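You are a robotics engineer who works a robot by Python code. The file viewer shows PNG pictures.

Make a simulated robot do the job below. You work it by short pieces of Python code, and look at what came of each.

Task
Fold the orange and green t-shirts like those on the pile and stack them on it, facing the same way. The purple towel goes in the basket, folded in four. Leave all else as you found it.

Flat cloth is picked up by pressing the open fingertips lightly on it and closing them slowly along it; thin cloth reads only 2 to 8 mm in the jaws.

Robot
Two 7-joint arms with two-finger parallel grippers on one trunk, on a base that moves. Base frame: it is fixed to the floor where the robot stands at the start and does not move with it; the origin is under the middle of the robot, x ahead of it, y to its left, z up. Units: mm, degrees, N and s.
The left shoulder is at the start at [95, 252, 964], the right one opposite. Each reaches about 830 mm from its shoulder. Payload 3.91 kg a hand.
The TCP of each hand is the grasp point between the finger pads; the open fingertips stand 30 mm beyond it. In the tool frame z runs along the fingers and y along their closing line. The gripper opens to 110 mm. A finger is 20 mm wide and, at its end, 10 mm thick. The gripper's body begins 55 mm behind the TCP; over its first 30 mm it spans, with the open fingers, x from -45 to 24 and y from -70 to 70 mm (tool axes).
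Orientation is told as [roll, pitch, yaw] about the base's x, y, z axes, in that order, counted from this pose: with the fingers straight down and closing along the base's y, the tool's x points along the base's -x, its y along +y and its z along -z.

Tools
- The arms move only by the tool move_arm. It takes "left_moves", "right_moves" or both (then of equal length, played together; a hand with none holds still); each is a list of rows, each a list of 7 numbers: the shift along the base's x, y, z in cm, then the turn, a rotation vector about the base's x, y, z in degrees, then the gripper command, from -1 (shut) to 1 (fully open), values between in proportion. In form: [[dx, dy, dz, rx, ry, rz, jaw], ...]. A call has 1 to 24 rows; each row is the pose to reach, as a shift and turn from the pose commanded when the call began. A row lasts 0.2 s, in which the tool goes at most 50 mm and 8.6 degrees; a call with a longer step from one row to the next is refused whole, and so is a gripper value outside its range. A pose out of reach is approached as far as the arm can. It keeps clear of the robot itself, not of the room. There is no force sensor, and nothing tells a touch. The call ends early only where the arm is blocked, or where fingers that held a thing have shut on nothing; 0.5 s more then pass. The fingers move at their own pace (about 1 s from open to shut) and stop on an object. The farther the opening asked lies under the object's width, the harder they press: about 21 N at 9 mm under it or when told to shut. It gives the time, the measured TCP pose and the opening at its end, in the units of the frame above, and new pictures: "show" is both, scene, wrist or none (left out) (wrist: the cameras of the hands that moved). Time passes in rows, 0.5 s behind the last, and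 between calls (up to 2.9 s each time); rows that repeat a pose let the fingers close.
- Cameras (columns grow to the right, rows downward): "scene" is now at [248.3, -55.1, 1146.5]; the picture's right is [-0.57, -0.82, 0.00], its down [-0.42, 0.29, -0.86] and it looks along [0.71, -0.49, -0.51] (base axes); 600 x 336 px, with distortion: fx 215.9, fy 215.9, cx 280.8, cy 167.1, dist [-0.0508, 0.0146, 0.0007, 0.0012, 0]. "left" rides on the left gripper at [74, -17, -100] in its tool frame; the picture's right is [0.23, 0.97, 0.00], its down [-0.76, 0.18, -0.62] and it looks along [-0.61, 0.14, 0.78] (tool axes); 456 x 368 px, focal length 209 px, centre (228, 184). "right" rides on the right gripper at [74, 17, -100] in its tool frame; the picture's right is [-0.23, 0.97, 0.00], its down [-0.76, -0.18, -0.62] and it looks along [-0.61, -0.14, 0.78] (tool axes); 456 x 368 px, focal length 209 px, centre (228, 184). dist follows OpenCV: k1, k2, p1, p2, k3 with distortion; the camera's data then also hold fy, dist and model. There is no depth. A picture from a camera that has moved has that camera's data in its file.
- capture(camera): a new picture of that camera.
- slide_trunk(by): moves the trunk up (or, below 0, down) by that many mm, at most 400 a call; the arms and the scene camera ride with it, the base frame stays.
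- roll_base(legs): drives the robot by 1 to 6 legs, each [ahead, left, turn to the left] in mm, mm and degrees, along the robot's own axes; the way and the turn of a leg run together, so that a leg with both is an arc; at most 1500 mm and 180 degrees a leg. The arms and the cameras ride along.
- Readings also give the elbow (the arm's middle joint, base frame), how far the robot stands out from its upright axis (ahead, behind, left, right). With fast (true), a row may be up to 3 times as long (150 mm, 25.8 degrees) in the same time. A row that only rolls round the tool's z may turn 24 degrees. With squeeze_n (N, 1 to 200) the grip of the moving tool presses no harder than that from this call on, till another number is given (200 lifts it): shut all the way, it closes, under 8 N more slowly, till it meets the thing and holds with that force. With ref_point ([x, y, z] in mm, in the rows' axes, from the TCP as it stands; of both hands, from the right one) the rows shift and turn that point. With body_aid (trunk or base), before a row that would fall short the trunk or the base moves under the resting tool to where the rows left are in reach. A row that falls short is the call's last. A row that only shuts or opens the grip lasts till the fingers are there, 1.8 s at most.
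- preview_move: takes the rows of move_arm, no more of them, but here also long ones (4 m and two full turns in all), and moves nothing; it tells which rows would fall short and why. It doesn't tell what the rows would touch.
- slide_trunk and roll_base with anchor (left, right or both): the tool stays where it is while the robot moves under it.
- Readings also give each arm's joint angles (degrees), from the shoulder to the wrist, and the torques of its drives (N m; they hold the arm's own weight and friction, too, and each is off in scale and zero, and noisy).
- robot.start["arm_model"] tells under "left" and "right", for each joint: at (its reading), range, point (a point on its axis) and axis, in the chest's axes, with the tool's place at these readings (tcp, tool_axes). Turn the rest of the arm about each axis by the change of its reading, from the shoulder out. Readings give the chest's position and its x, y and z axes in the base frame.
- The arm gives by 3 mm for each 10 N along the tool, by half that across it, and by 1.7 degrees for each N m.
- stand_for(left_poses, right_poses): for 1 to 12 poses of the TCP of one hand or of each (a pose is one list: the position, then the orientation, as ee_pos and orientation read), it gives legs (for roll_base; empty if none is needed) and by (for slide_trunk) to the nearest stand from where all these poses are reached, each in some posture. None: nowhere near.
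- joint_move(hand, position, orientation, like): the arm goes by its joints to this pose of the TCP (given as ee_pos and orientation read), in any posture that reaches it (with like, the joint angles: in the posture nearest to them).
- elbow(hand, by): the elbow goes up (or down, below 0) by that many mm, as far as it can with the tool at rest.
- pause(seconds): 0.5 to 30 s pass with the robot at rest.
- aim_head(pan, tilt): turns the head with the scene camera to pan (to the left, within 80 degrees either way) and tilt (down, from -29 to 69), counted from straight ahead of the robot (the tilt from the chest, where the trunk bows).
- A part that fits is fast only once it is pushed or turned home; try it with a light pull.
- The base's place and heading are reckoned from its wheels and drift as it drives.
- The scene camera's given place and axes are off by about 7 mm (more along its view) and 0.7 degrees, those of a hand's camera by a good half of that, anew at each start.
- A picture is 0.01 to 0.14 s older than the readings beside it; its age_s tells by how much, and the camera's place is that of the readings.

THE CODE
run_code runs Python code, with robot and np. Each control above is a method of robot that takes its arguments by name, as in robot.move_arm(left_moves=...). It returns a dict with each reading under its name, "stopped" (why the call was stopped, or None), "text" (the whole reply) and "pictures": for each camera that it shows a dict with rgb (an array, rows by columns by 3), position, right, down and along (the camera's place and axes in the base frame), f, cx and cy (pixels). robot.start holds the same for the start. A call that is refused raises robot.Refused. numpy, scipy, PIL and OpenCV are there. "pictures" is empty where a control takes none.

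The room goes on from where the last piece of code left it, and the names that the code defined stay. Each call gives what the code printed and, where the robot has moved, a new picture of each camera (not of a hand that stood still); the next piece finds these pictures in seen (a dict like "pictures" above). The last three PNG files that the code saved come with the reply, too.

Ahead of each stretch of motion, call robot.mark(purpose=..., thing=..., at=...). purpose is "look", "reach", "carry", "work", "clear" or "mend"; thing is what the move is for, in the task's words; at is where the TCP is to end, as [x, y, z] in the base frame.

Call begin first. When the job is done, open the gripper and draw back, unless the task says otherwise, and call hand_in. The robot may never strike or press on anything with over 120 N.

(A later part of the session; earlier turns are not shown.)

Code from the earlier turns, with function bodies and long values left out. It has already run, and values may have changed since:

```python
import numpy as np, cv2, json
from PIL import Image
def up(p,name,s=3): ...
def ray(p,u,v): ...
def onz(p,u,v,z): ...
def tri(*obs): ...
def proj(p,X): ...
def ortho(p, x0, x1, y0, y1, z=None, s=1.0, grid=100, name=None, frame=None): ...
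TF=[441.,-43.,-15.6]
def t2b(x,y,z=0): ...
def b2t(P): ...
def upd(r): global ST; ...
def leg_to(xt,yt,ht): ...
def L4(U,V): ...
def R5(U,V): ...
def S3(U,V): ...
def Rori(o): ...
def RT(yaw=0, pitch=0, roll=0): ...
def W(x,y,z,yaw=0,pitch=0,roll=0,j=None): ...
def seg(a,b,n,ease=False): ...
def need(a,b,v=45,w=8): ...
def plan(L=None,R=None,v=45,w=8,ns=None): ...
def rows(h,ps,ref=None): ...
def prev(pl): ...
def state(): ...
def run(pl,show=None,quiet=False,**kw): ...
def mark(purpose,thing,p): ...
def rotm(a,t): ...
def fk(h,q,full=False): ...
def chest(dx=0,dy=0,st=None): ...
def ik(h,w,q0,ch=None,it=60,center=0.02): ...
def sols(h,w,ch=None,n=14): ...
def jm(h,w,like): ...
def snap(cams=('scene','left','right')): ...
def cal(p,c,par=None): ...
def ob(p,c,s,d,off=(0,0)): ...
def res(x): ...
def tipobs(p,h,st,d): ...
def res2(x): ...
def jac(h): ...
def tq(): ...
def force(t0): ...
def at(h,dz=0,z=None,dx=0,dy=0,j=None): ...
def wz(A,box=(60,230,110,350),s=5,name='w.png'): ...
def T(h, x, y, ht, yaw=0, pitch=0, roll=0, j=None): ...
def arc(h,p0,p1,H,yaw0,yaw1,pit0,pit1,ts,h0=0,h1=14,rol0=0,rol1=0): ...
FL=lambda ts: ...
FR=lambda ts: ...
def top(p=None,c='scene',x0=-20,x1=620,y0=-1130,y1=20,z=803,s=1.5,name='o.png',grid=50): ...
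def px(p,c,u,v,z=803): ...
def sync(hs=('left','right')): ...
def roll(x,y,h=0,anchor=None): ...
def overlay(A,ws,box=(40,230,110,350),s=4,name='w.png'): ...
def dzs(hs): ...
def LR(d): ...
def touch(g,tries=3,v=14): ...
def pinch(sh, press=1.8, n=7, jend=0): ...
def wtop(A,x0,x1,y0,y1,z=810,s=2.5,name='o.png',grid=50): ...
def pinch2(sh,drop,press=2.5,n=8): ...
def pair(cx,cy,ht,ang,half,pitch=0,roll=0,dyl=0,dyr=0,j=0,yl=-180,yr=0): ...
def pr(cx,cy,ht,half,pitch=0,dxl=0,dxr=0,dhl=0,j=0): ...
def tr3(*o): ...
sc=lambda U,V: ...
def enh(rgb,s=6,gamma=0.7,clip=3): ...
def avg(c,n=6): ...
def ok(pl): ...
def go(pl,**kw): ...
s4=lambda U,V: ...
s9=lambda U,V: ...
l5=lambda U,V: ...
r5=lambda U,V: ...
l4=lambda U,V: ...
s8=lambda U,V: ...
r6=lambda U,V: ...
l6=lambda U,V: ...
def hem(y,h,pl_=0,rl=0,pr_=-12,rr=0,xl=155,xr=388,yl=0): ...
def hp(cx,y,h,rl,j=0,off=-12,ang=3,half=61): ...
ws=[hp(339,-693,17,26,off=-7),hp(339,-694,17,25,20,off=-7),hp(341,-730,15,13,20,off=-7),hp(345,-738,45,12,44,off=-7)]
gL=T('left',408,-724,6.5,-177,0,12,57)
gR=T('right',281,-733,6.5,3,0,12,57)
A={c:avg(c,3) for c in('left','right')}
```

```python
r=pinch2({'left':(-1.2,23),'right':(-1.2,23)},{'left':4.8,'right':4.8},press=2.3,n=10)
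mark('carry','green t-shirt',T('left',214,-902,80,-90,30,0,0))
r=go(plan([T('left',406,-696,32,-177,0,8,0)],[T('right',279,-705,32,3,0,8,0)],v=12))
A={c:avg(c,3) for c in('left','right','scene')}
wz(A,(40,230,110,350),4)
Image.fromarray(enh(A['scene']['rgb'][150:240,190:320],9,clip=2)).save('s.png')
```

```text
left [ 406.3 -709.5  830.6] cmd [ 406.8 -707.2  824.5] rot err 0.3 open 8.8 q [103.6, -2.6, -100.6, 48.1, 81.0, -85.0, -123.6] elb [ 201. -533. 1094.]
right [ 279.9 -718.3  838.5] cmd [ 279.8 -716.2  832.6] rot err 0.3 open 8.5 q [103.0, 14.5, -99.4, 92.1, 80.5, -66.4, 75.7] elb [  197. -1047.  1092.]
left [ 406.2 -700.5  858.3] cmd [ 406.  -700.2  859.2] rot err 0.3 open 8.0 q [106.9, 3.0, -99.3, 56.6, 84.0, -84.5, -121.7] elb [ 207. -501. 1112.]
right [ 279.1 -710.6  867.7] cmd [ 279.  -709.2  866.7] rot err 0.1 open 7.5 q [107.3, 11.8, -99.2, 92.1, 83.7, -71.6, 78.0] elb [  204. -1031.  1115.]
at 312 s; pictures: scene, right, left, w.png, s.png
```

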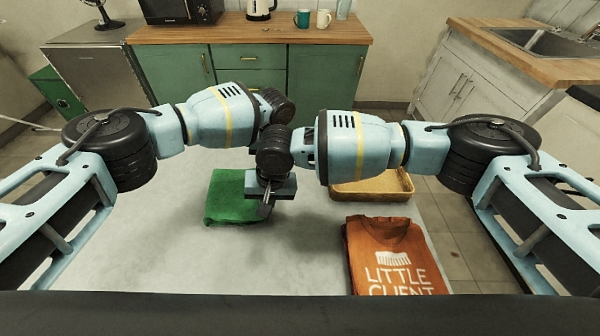

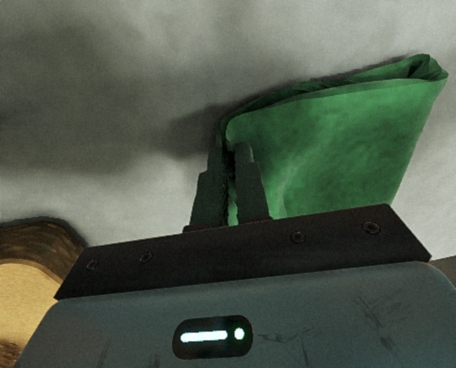

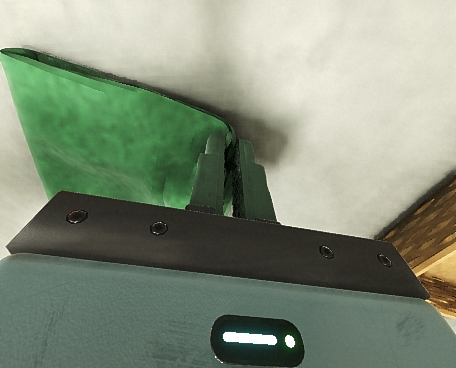

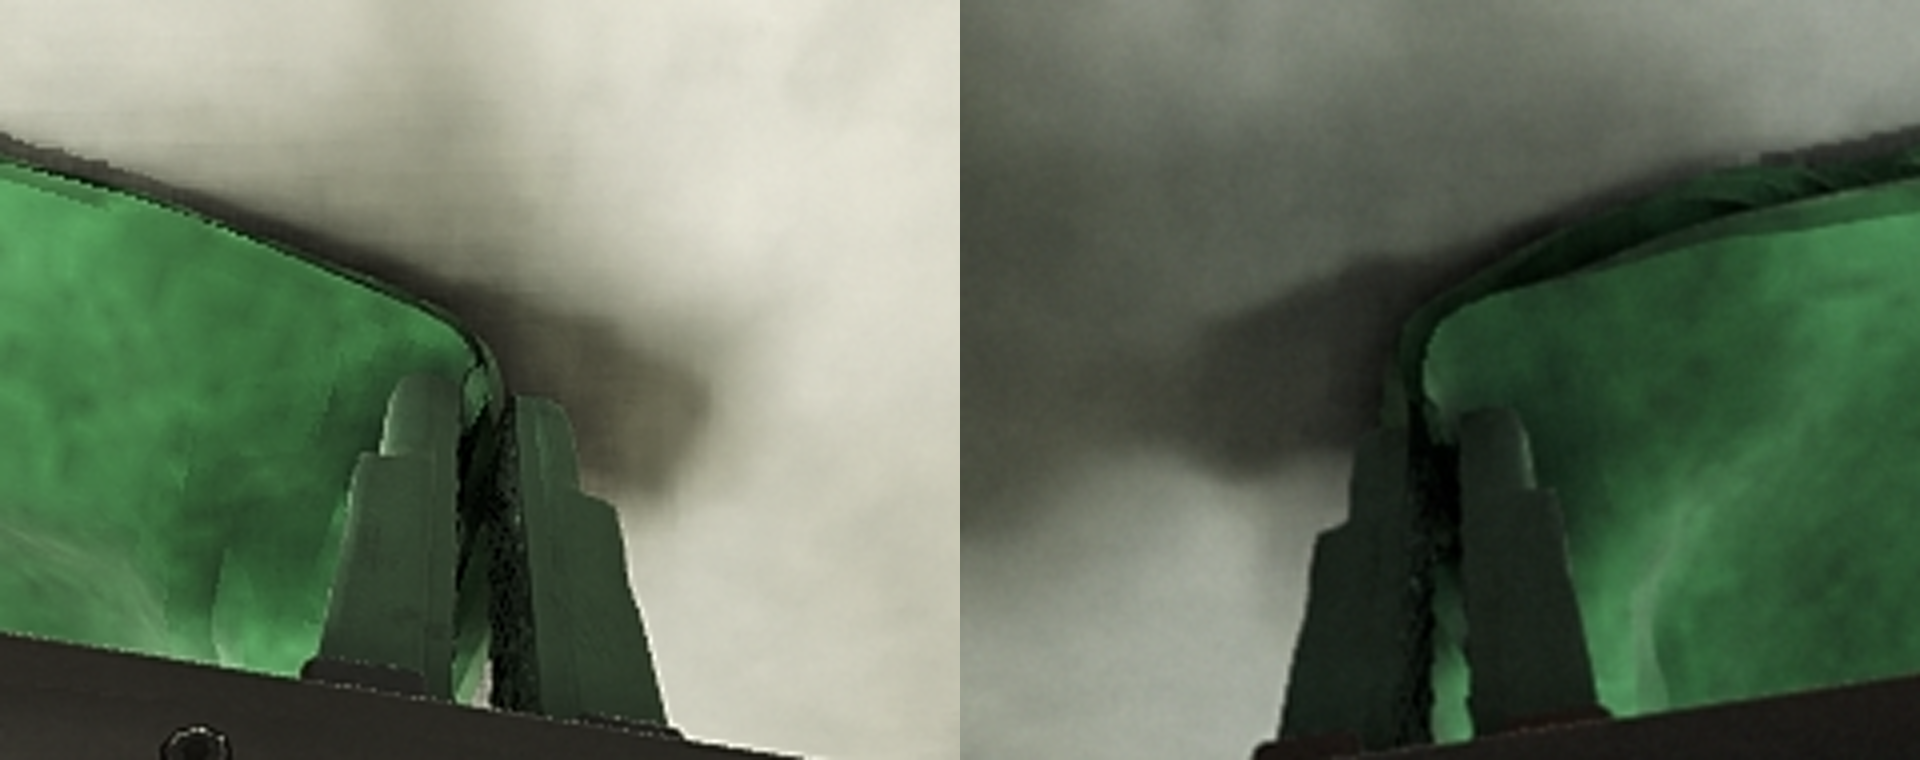

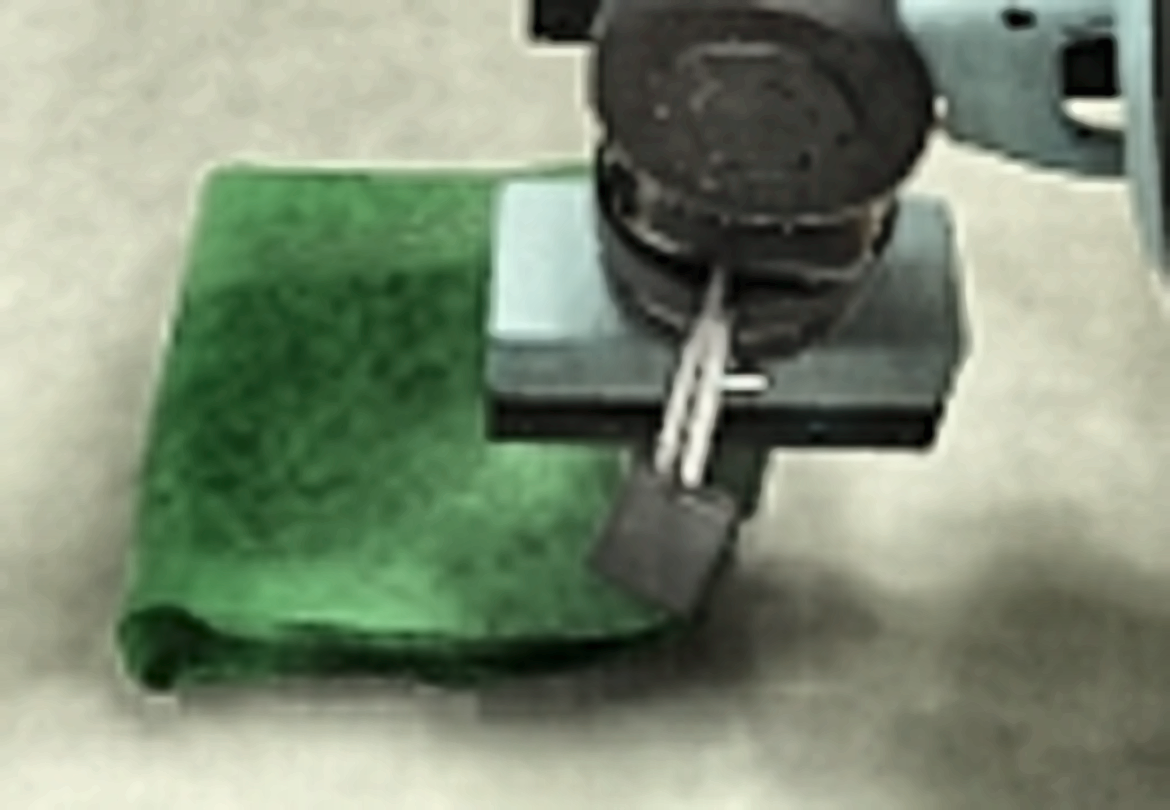

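```python
orb=[pair(344,-722,60,a,hf,0,rl,0,0,57) for a,hf,rl in((30,70,6),(60,75,0),(90,78,0),(120,75,0),(150,70,6),(183,64,12))]
pl=plan([w[0] for w in orb],[w[1] for w in orb],v=45,w=8.4);print(len(pl['left']),ok(pl))
gL=T('left',277,-727,6.5,3,0,12,57);gR=T('right',412,-731,6.5,183,0,12,57)
up_=[pair(344,y,h,183,65,0,rl) for y,h,rl in((-690,90,4),(-670,170,0),(-680,265,0))]
rot=[pair(344,-710,275,a,67) for a in(150,120,90)]
pl=plan([w[0] for w in orb]+[gL]+[w[0] for w in up_+rot],[w[1] for w in orb]+[gR]+[w[1] for w in up_+rot],v=45,w=8.4);print(len(pl['left']),ok(pl))
```

```text
left hand would fall short: row 24 (row 24: the arm would meet the other arm; short by 3.0 mm and 117.0 degrees; the last pose is in reach with the trunk moved by -200.0 mm; with body_aid the robot looks for a place from which the rows are in reach)
24 False
left hand would fall short: row 13, 14, 15, 16, 17, 18, 19, 20, 21, 22, 23 (row 13: the arm would meet the other arm; short by 3.0 mm and 117.0 degrees; another posture of the arm reaches the last pose; with body_aid the robot looks for a place from which the rows are in reach)
46 False
at 312 s; pictures: scene
```

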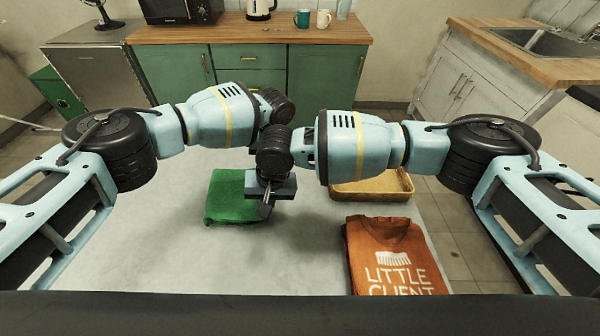

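```python
orb=[pair(344,-722,60,a,hf,0,rl,0,0,57) for a,hf,rl in((30,70,6),(60,75,0),(90,78,0),(120,75,0),(150,70,6),(178,64,12))]
gL=T('left',277,-727,6.5,-2,0,12,57);gR=T('right',412,-731,6.5,178,0,12,57)
up_=[pair(344,y,h,178,65,0,rl) for y,h,rl in((-690,90,4),(-670,170,0),(-680,265,0))]
pl=plan([w[0] for w in orb]+[gL]+[w[0] for w in up_+rot],[w[1] for w in orb]+[gR]+[w[1] for w in up_+rot],v=45,w=8.4);print(len(pl['left']),ok(pl))
print(np.round(rows('left',pl['left'][20:26]),1))
```

```text
46 True
[[-1.190e+01  3.400e+00  2.800e+00 -6.100e+00 -1.990e+01  1.526e+02
   0.000e+00]
 [-1.220e+01  2.600e+00  2.800e+00 -6.700e+00 -2.290e+01  1.592e+02
   0.000e+00]
 [-1.250e+01  1.700e+00  2.800e+00 -7.300e+00 -2.610e+01  1.658e+02
   0.000e+00]
 [-1.280e+01  9.000e-01  2.800e+00 -7.900e+00 -2.930e+01  1.723e+02
   0.000e+00]
 [-1.310e+01  6.000e-01  1.000e-01 -7.900e+00 -2.930e+01  1.723e+02
   0.000e+00]
 [-1.330e+01  3.000e-01 -2.600e+00 -7.900e+00 -2.930e+01  1.723e+02
   0.000e+00]]
at 312 s; pictures: scene
```

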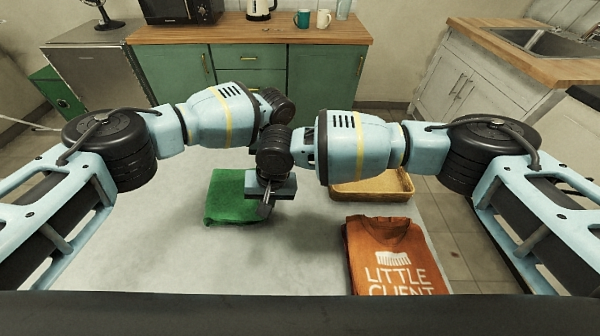

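```python
a=[T('left',407,-703,6,-177,0,12,0),T('left',407,-706,7,-177,0,12,16),T('left',408,-727,11,-177,0,12,57)]
b=[T('right',280,-712,6,3,0,12,0),T('right',280,-715,7,3,0,12,16),T('right',281,-736,11,3,0,12,57)]
mark('mend','green t-shirt',a[-1])
r=go(plan(a,b,v=12,ns=[0,1,4]))
A={c:avg(c,3) for c in('left','right')}
wz(A,(40,230,110,350),4)
```

```text
left [ 407.5 -733.4  836.6] cmd [ 408.  -733.2  837.8] rot err 0.2 open 56.8 q [103.9, -7.5, -100.5, 42.2, 81.9, -85.9, -124.8] elb [ 197. -561. 1096.]
right [ 280.9 -743.3  845.7] cmd [ 281.  -742.2  845.3] rot err 0.3 open 57.0 q [104.0, 18.8, -99.2, 96.0, 80.9, -67.0, 75.1] elb [  193. -1071.  1097.]
at 314 s; pictures: scene, right, left, w.png
```

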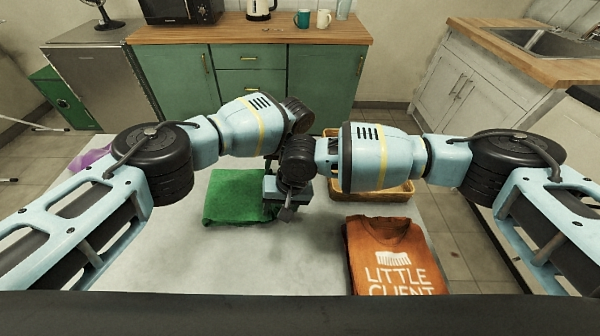

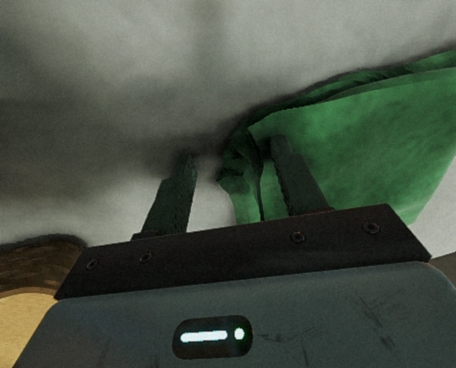

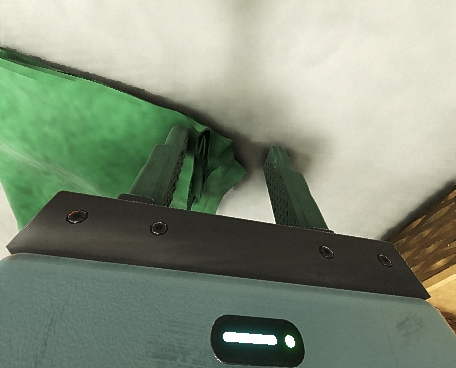

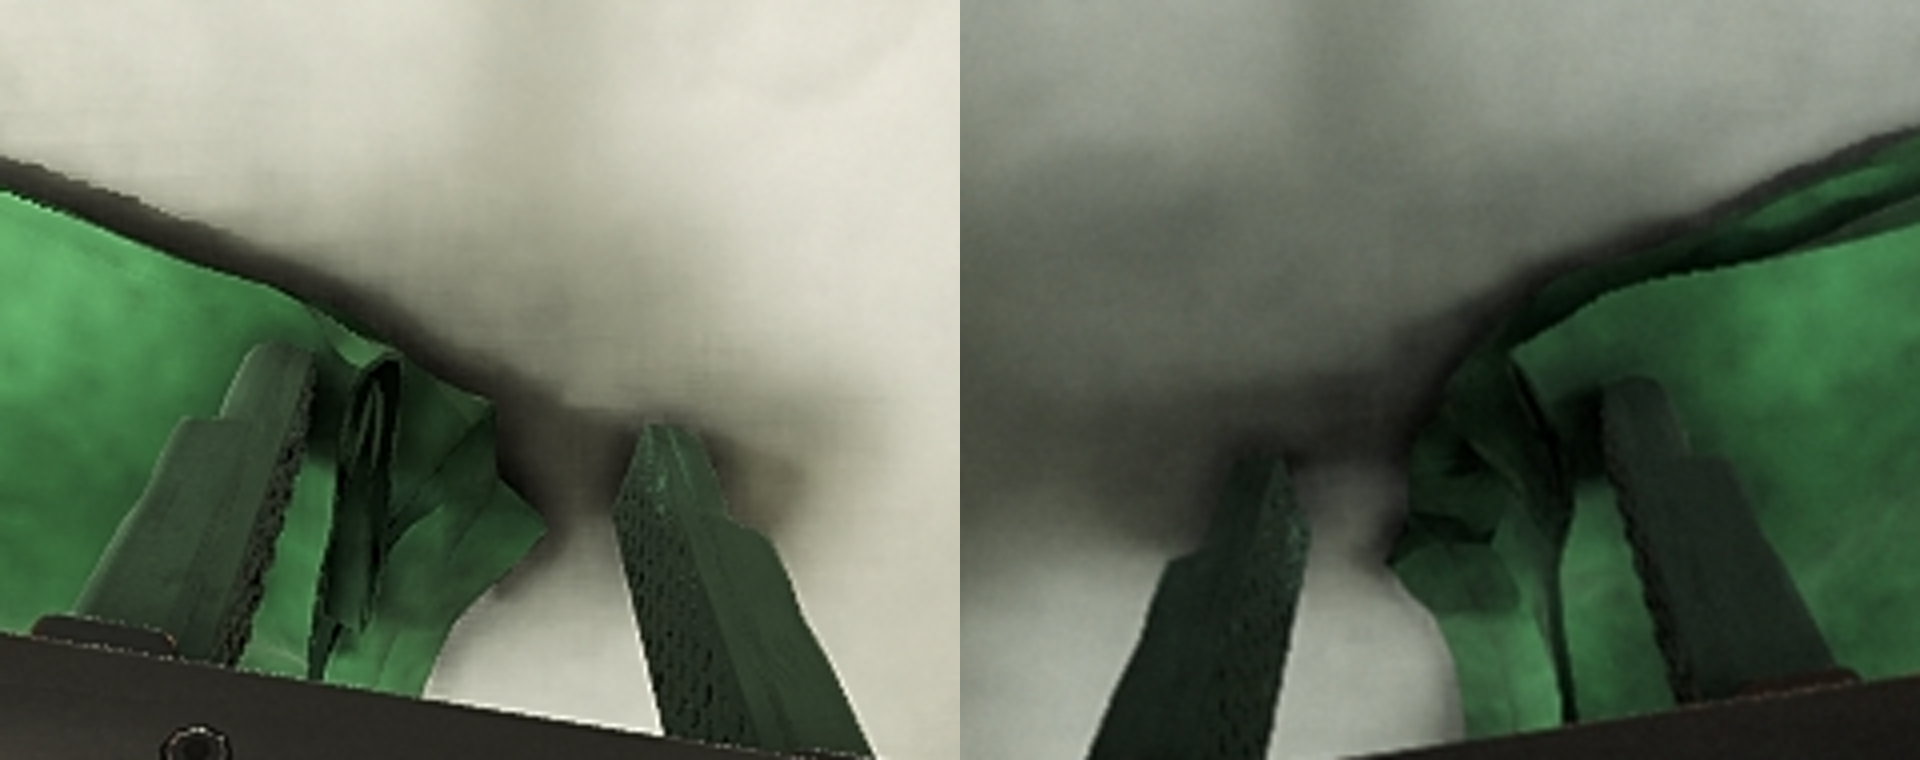

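```python
orb=[pair(344,y,h,a,hf,0,rl,0,0,j) for y,h,a,hf,rl,j in((-729,40,5,65,11,57),(-724,62,30,70,6,57),(-720,66,60,75,0,57),(-718,66,90,78,0,57),(-718,66,120,75,0,57),(-718,58,150,70,6,57))]
end=(T('left',277,-718,40,3,0,12,57),T('right',412,-722,40,183,0,12,57))
mark('mend','green t-shirt',end[1])
pl=plan([w[0] for w in orb]+[end[0]],[w[1] for w in orb]+[end[1]],v=45,w=8.4);print(len(pl['left']))
n=len(pl['left'])//2
r=go({h:pl[h][:n] for h in pl},quiet=True)
r=go({h:pl[h][n:] for h in pl})
A={c:avg(c,4) for c in('scene','left','right')}
wtop(A,220,460,-800,-560,z=810,s=3.5,grid=25)
wz(A,(0,250,0,456),2)
```

```text
25
left [ 276.9 -725.4  866.7] cmd [ 277.  -724.2  866.8] rot err 0.3 open 56.8 q [103.5, 8.7, -95.3, 89.2, 77.4, -94.7, 84.9] elb [ 204. -467. 1096.]
right [ 412.  -729.3  875.2] cmd [ 412.  -728.2  874.3] rot err 0.0 open 57.0 q [105.9, 5.2, -94.3, 57.6, 93.1, -71.8, -131.9] elb [ 205. -993. 1110.]
at 321 s; pictures: scene, right, left, o.png, w.png
```

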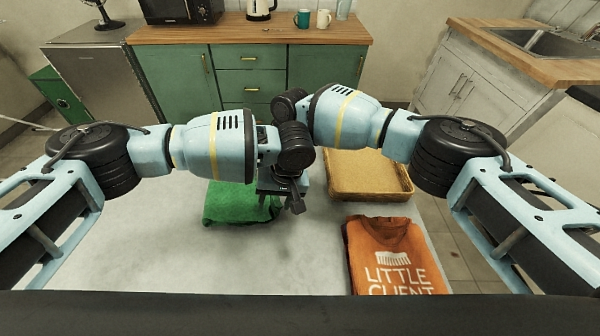

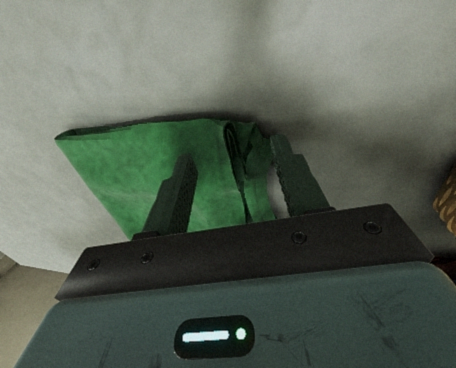

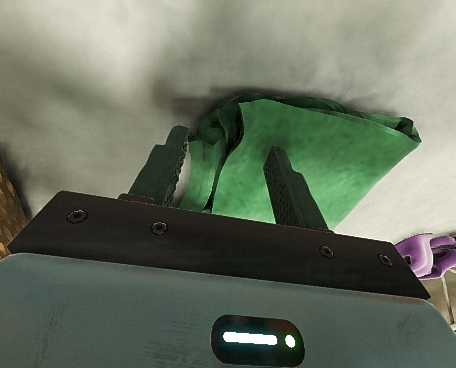

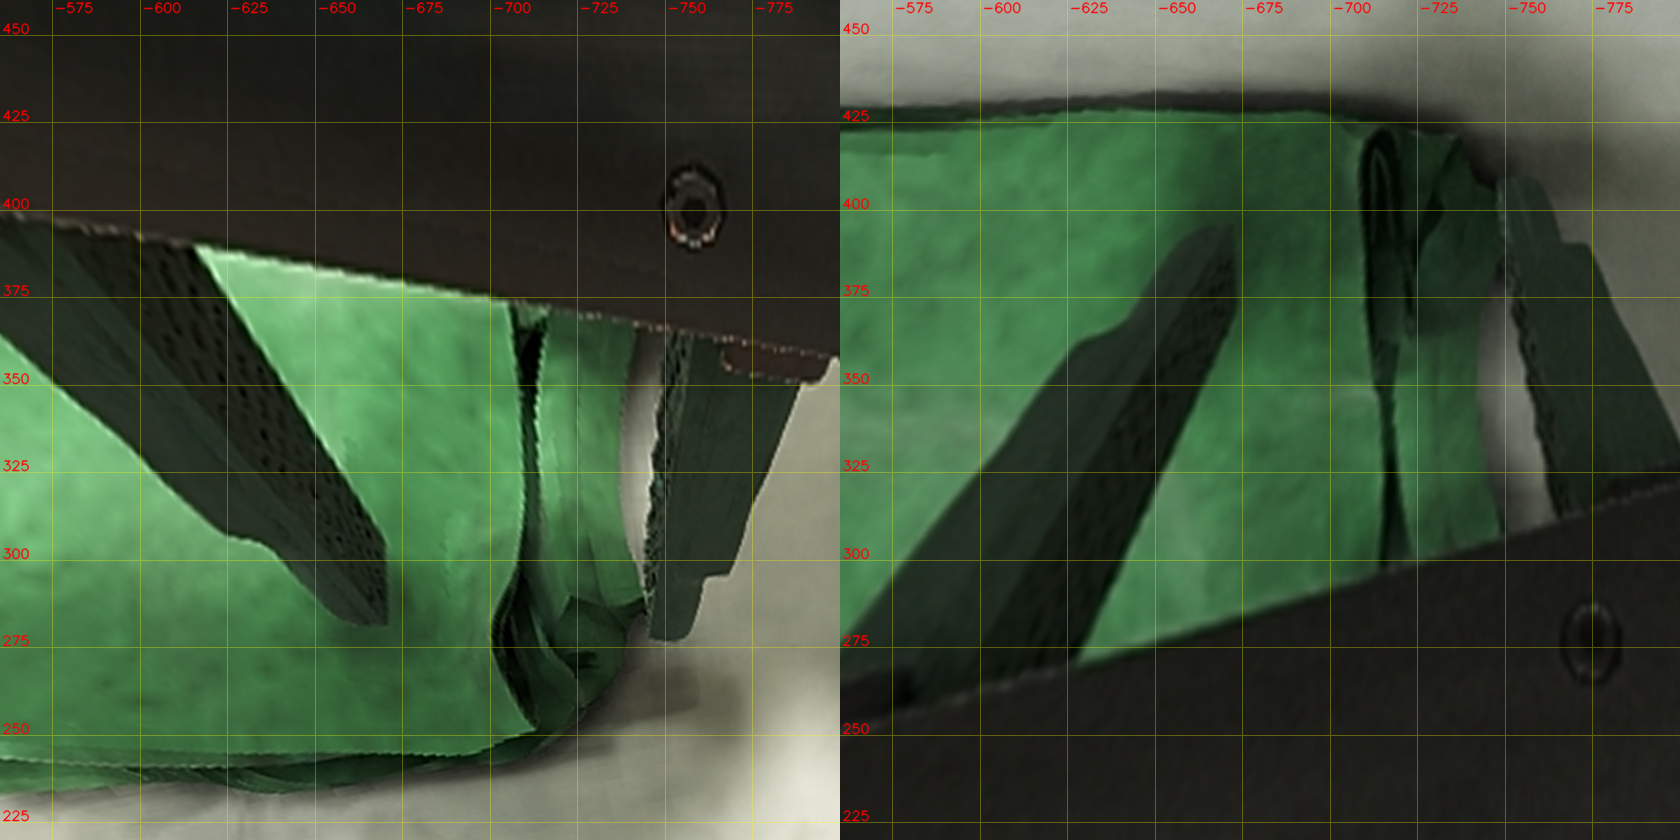

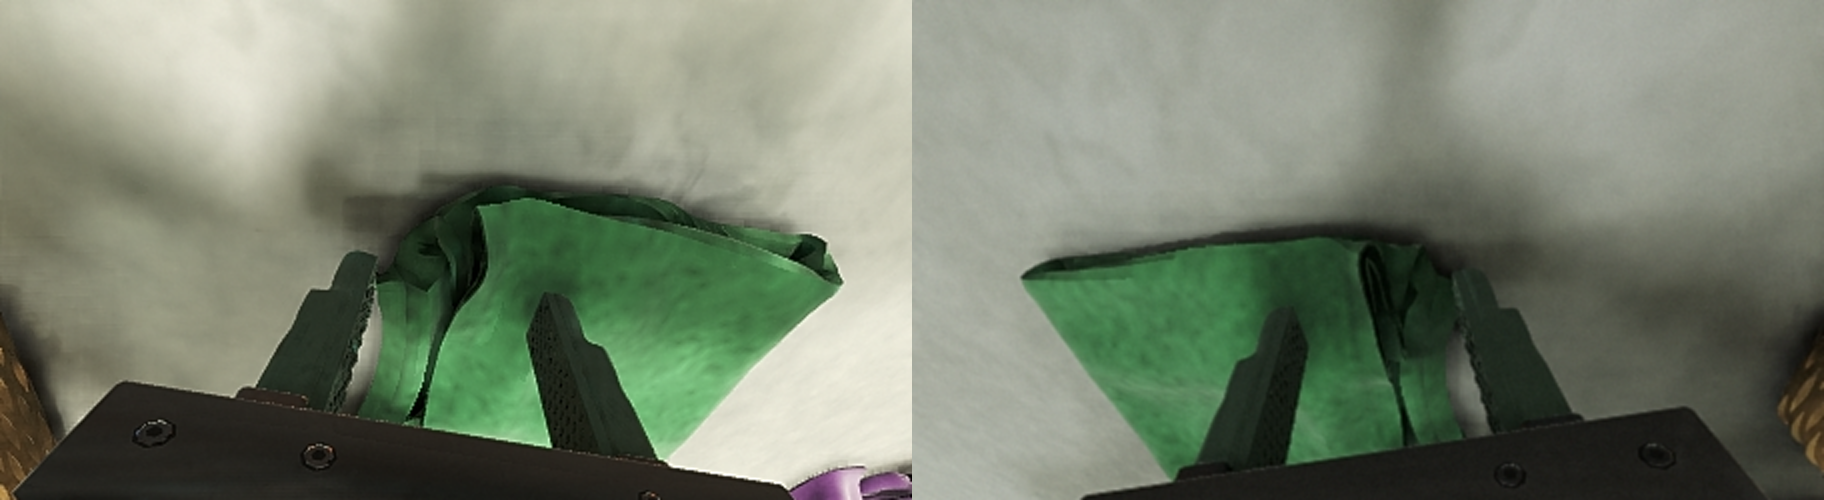

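```python
gL=T('left',270,-717,3.8,3,0,12,55);gR=T('right',412,-725,4,183,0,12,57)
mark('reach','green t-shirt',gR)
touch(dict(left=gL,right=gR))
A={c:avg(c,3) for c in('left','right')}
wz(A,(40,230,110,350),4);state()
```

```text
dz {'left': np.float64(2.3), 'right': np.float64(2.7)} {'left': 832.9, 'right': 841.0}
left [ 269.7 -724.6  832.9] cmd [ 270.  -723.2  830.6] rot err 0.4 open 56.0 q [100.8, 8.4, -98.0, 88.4, 74.9, -91.5, 85.4] elb [ 200. -468. 1079.]
right [ 411.9 -732.4  841. ] cmd [ 412.  -731.2  838.3] rot err 0.2 open 57.0 q [102.5, 4.4, -94.8, 54.8, 91.2, -69.5, -133.8] elb [ 201. -987. 1090.]
at 322 s; pictures: scene, right, left, w.png
```

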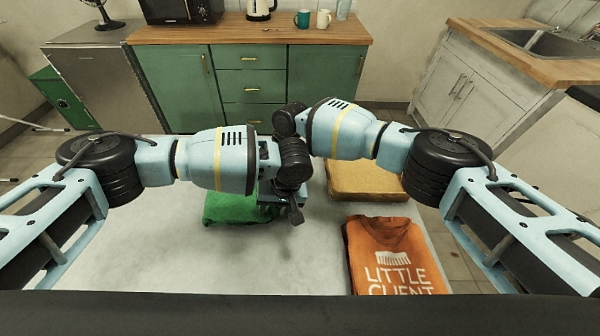

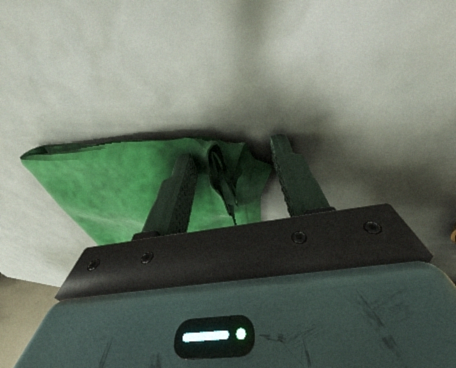

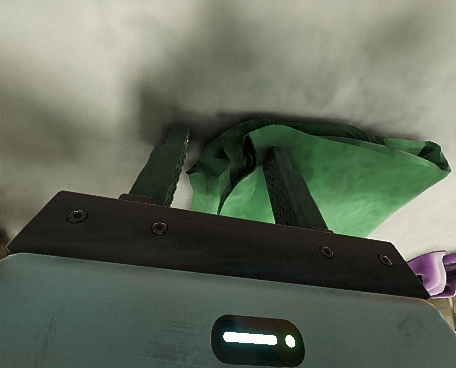

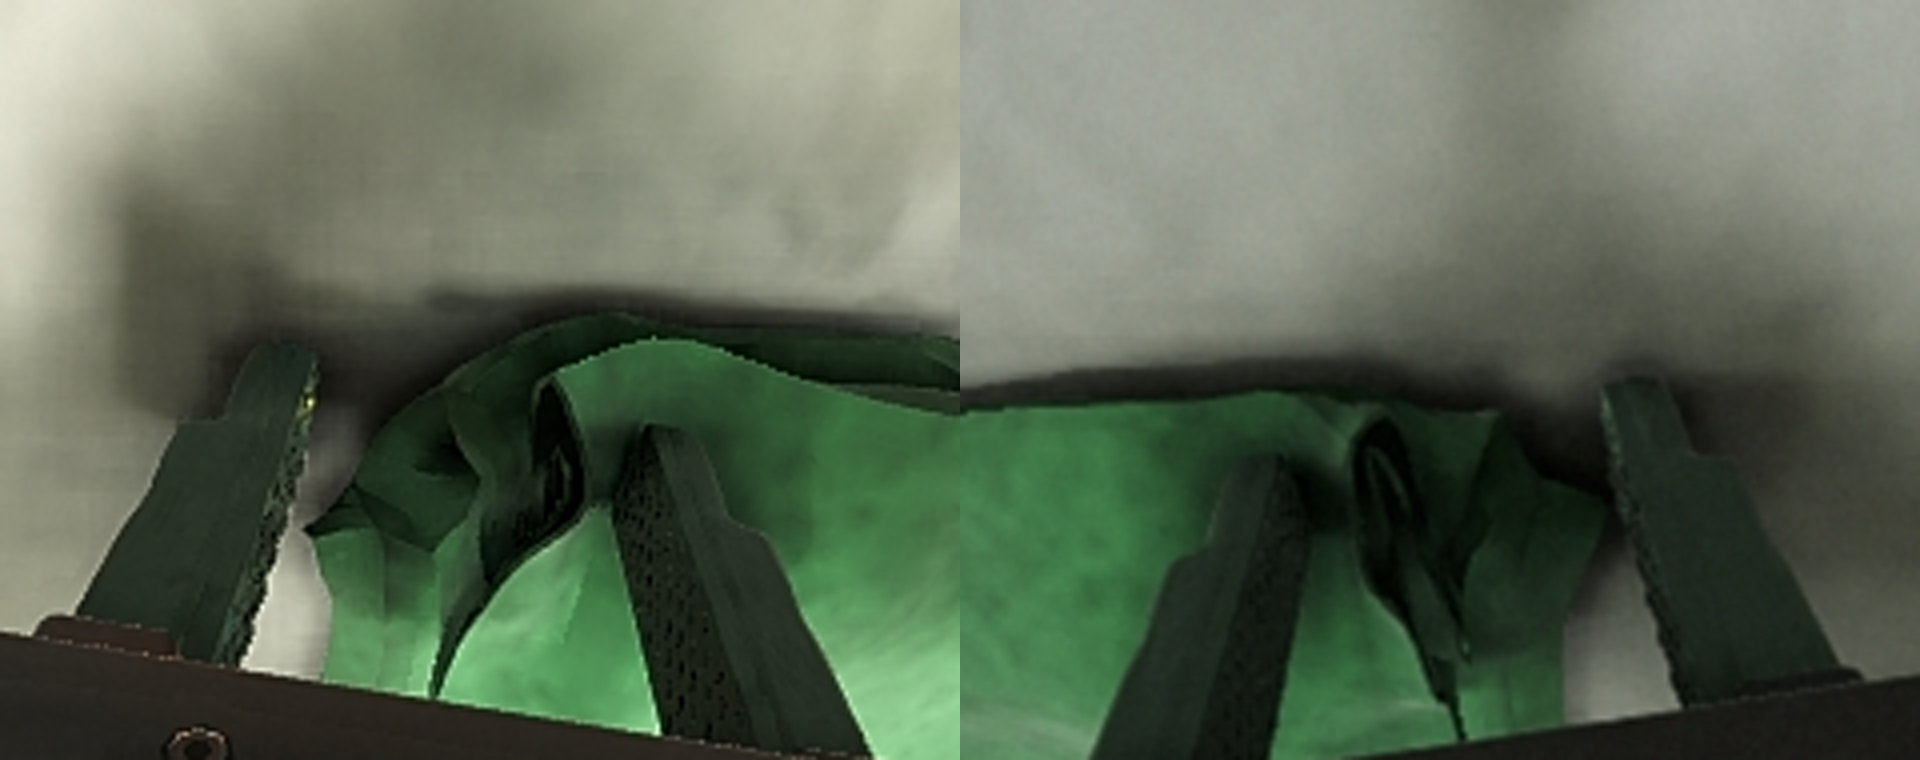

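```python
r=pinch2({'left':(-1.1,22),'right':(-1.2,23)},{'left':4.2,'right':4.2},press=2.3,n=10)
mark('carry','green t-shirt',T('left',214,-902,80,-90,30,0,0))
r=go(plan([T('left',268.5,-690,32,3,0,8,0)],[T('right',410,-697,32,183,0,8,0)],v=12))
A={c:avg(c,3) for c in('left','right','scene')}
wz(A,(40,230,110,350),4)
Image.fromarray(enh(A['scene']['rgb'][150:240,190:320],9,clip=2)).save('s.png')
```

```text
left [ 268.9 -704.1  831.3] cmd [ 268.9 -701.2  826.4] rot err 0.5 open 9.0 q [100.7, 11.9, -98.2, 91.7, 74.1, -91.4, 85.3] elb [ 199. -449. 1079.]
right [ 410.3 -709.3  839.9] cmd [ 410.8 -708.2  834.5] rot err 0.2 open 8.8 q [101.9, 0.4, -94.1, 50.7, 91.0, -69.7, -134.1] elb [ 199. -964. 1087.]
left [ 268.1 -694.9  859.5] cmd [ 268.5 -694.2  859.2] rot err 0.2 open 8.5 q [102.9, 16.1, -95.6, 96.9, 76.8, -90.7, 85.4] elb [ 198. -424. 1093.]
right [ 410.  -702.5  867.3] cmd [ 410.  -701.2  866.7] rot err 0.2 open 8.2 q [106.1, -2.2, -96.5, 49.8, 92.9, -73.9, -131.8] elb [ 203. -949. 1110.]
at 325 s; pictures: scene, right, left, w.png, s.png
```

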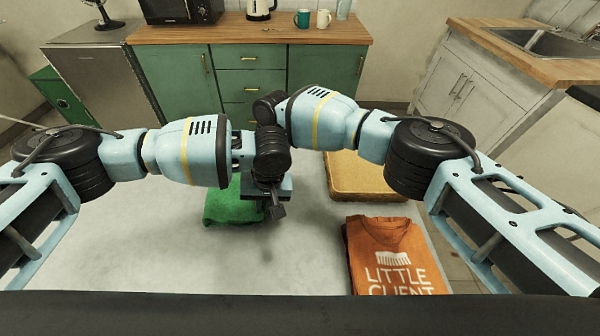

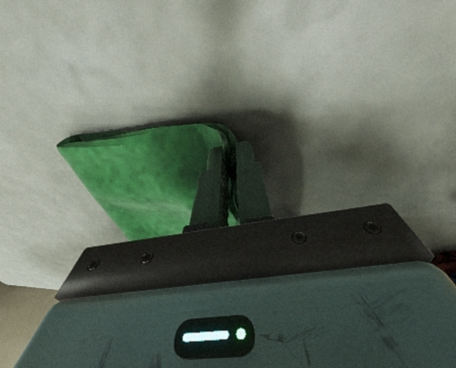

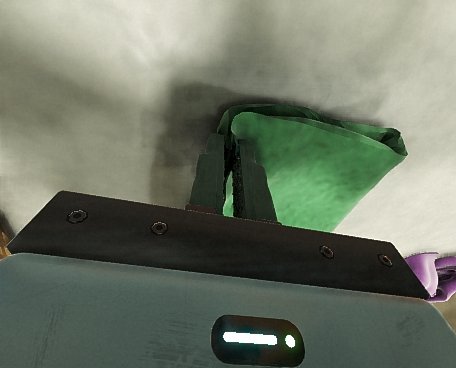

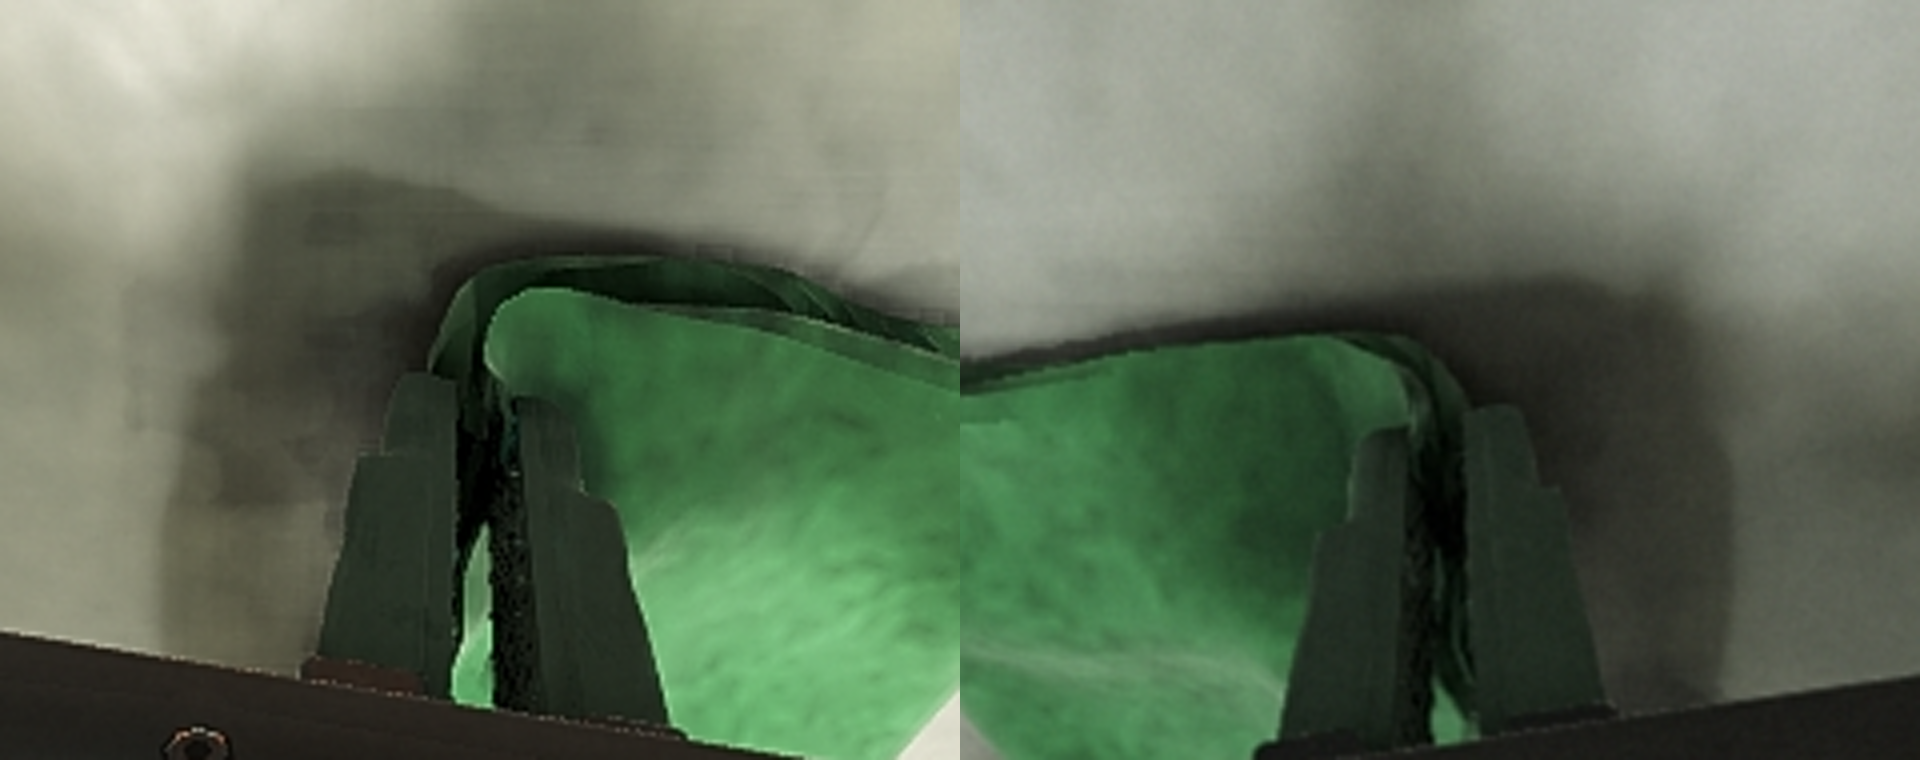

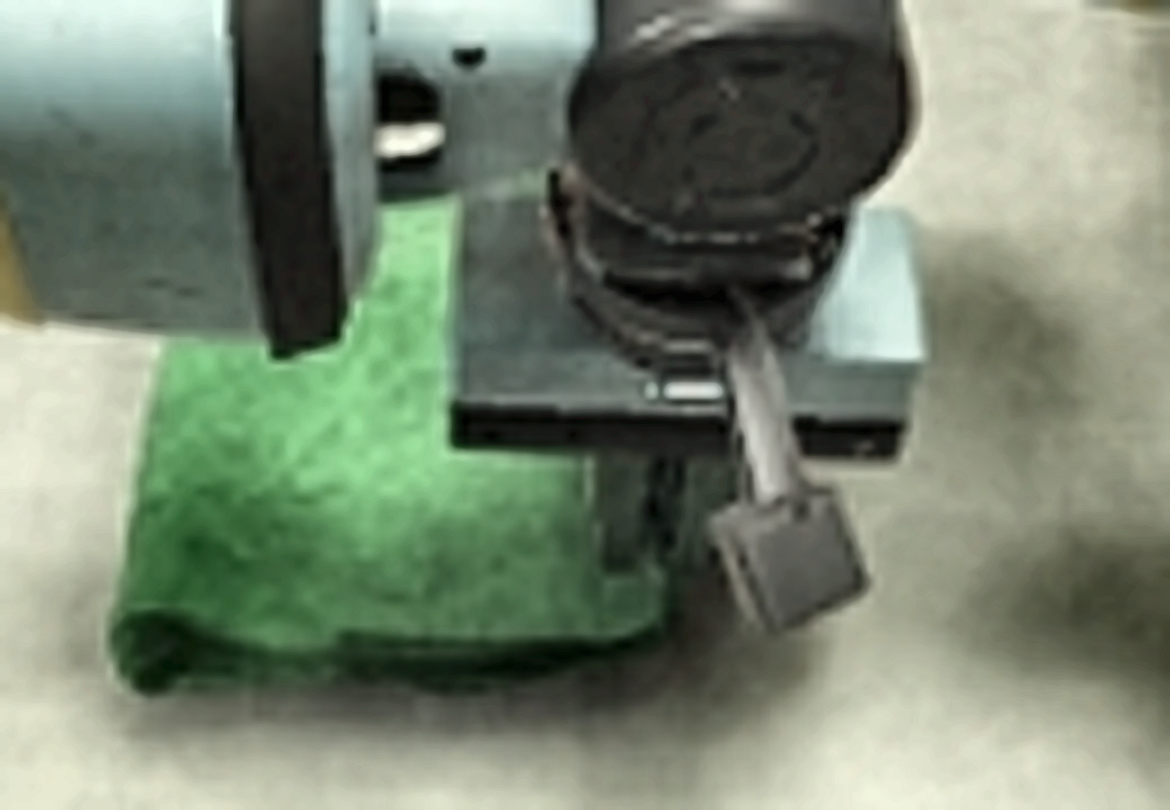

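```python
def P(cx,cy,h,ang,half,pitch=0,rl=0,j=0,off=(6,-7)):
    c,s=np.cos(np.radians(ang)),np.sin(np.radians(ang))
    return T('left',cx+c*half,cy+s*half,h,ang-180+ (3 if ang>175 else 0),pitch,rl,j),T('right',cx-c*half+off[0],cy-s*half+off[1],h,ang+(3 if ang>175 else 0),pitch,rl,j)
ws=[P(336,-678,90,180,67.5,0,4),P(336,-664,150,180,68),P(334,-668,210,178,68),P(320,-685,262,160,68),P(270,-710,285,125,68),P(200,-730,290,95,68.5),P(170,-735,290,90,68.5)]
pl=plan([w[0] for w in ws],[w[1] for w in ws],v=[22,25,25,28,30,30,20],w=6.5);print(len(pl['left']))
r=go(pl)
r=roll(-283,-965);state()
A={c:avg(c,4) for c in('scene','left','right')}
Image.fromarray(cv2.resize(A['scene']['rgb'],None,fx=2.5,fy=2.5,interpolation=cv2.INTER_CUBIC)).save('s.png')
wz(A,(0,368,0,456),2)
```

```text
26
left [ 169.6 -667.6 1117.7] cmd [ 170.  -666.5 1117.5] rot err 0.2 open 8.2 q [127.9, 26.2, -76.2, 119.7, 110.6, -100.8, 7.1] elb [ 179. -367. 1241.]
right [ 175.8 -812.1 1126. ] cmd [ 176.  -810.5 1125. ] rot err 0.1 open 8.0 q [140.4, 27.6, -88.7, 117.7, 116.7, -91.0, 0.4] elb [  152. -1119.  1297.]
base [-279.5 -961.6  -16.5] None
left [  71.3 -892.1 1117.3] cmd [  71.3 -892.1 1117.3] rot err 0.0 open 8.2 q [127.9, 26.3, -76.3, 119.6, 110.6, -100.8, 7.1] elb [  80. -592. 1241.]
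right [   76.7 -1036.5  1125.4] cmd [   76.7 -1036.5  1125.4] rot err 0.0 open 8.0 q [140.4, 27.5, -88.7, 117.7, 116.7, -91.0, 0.3] elb [   50. -1344.  1297.]
at 335 s; pictures: scene, right, left, s.png, w.png
```

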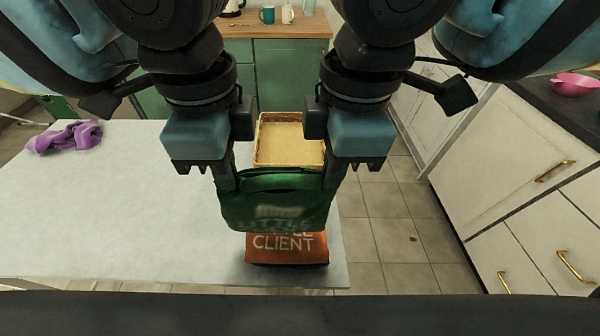

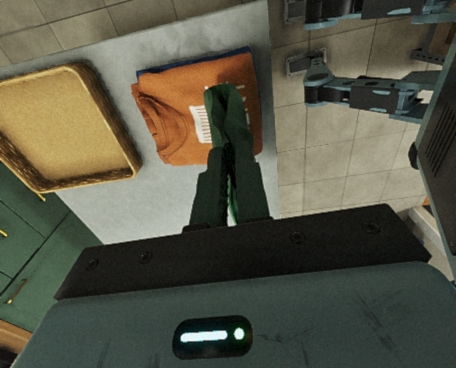

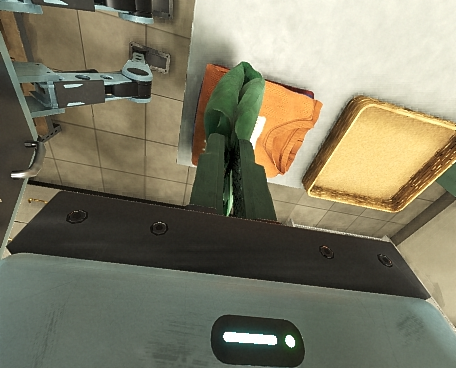

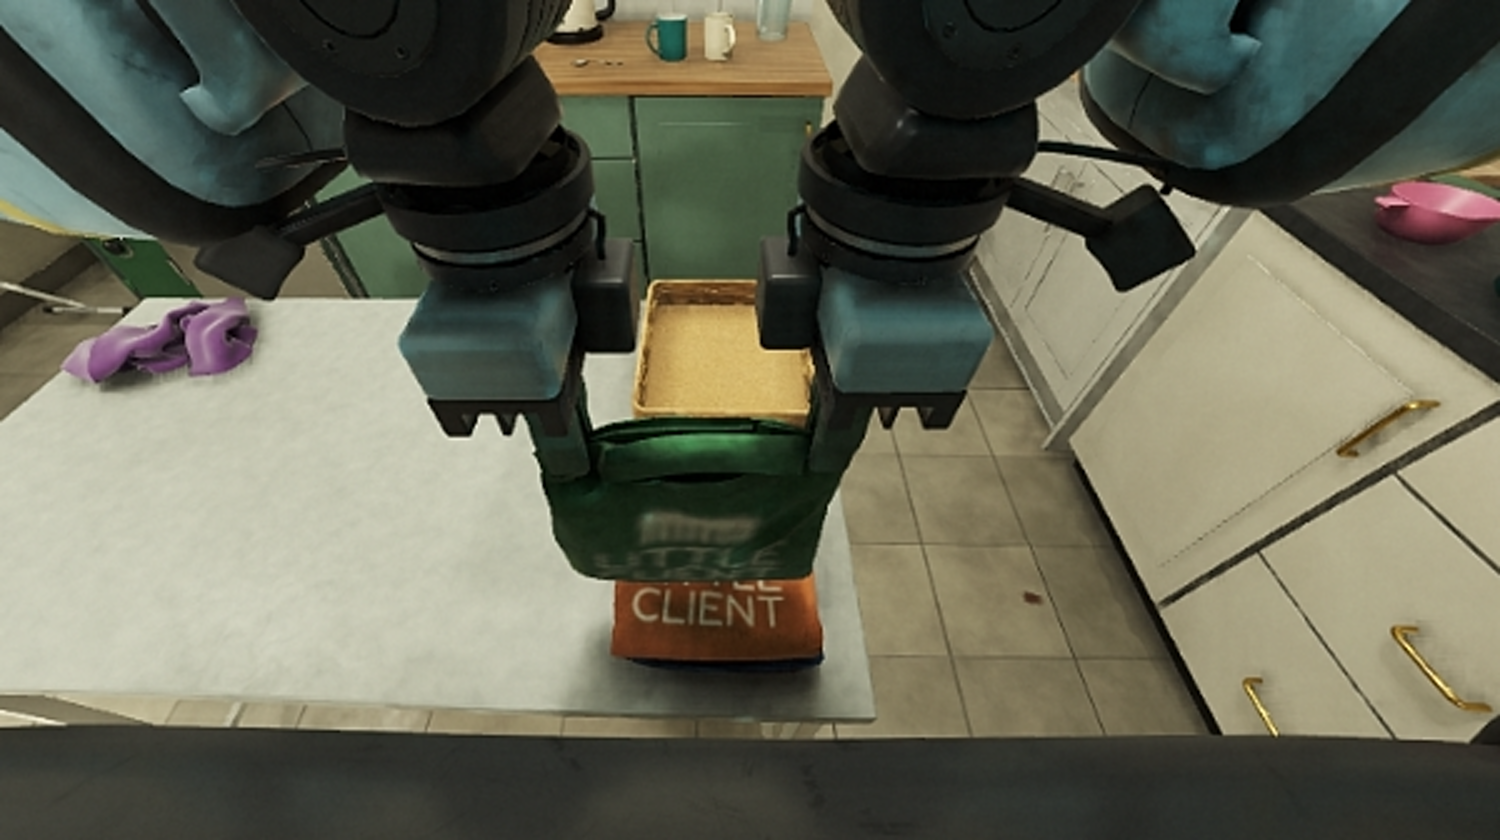

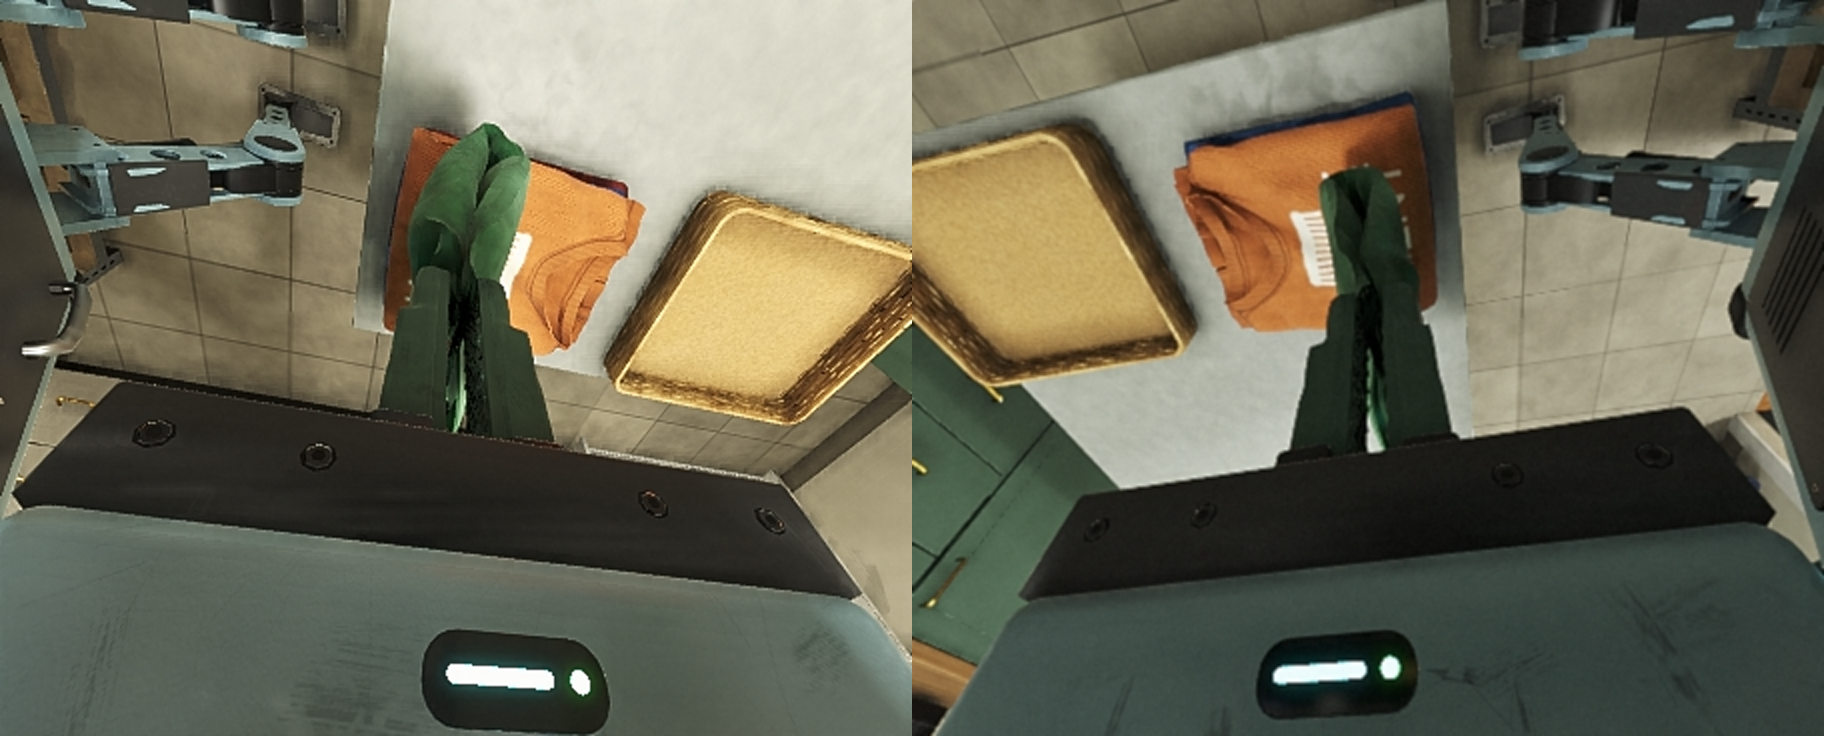

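```python
Image.fromarray(np.hstack([ortho(cal(A[c],c),-10,320,-1110,-850,z=850,s=2.3,frame=TF,grid=50) for c in('left','right','scene')])).save('o.png')
Image.fromarray(enh(A['scene']['rgb'][150:290,200:360],8,clip=2)).save('s.png')
print('orange near-left',tr3(('scene',612/2.5,655/2.5),('left',415/2,129/2)))
print('blue near-right',tr3(('scene',823/2.5,660/2.5),('right',(1410-912)/2,93/2)))
print('fold left',tr3(('scene',583/2.5,577/2.5),('left',487/2,124/2)))
print('fold right',tr3(('scene',812/2.5,575/2.5),('right',(1355-912)/2,168/2)))
print('orange far-left',tr3(('left',645/2,205/2),('right',(1240-912)/2,326/2)))
print('orange neck R',tr3(('left',570/2,348/2),('right',(1176-912)/2,170/2)))
```

```text
orange near-left (array([  38. , -887.5,  841.9]), [1.0, 1.0])
blue near-right (array([   37.4, -1073.3,   829.6]), [0.5, 0.5])
fold left (array([  87.1, -864.8,  893.5]), [0.7, 0.7])
fold right (array([   81.9, -1051.8,   919.1]), [5.2, 5.2])
orange far-left (array([ 252.4, -902.4,  834. ]), [4.1, 4.1])
orange neck R (array([  243.1, -1063.7,   836.6]), [1.1, 1.1])
at 335 s; pictures: o.png, s.png
```

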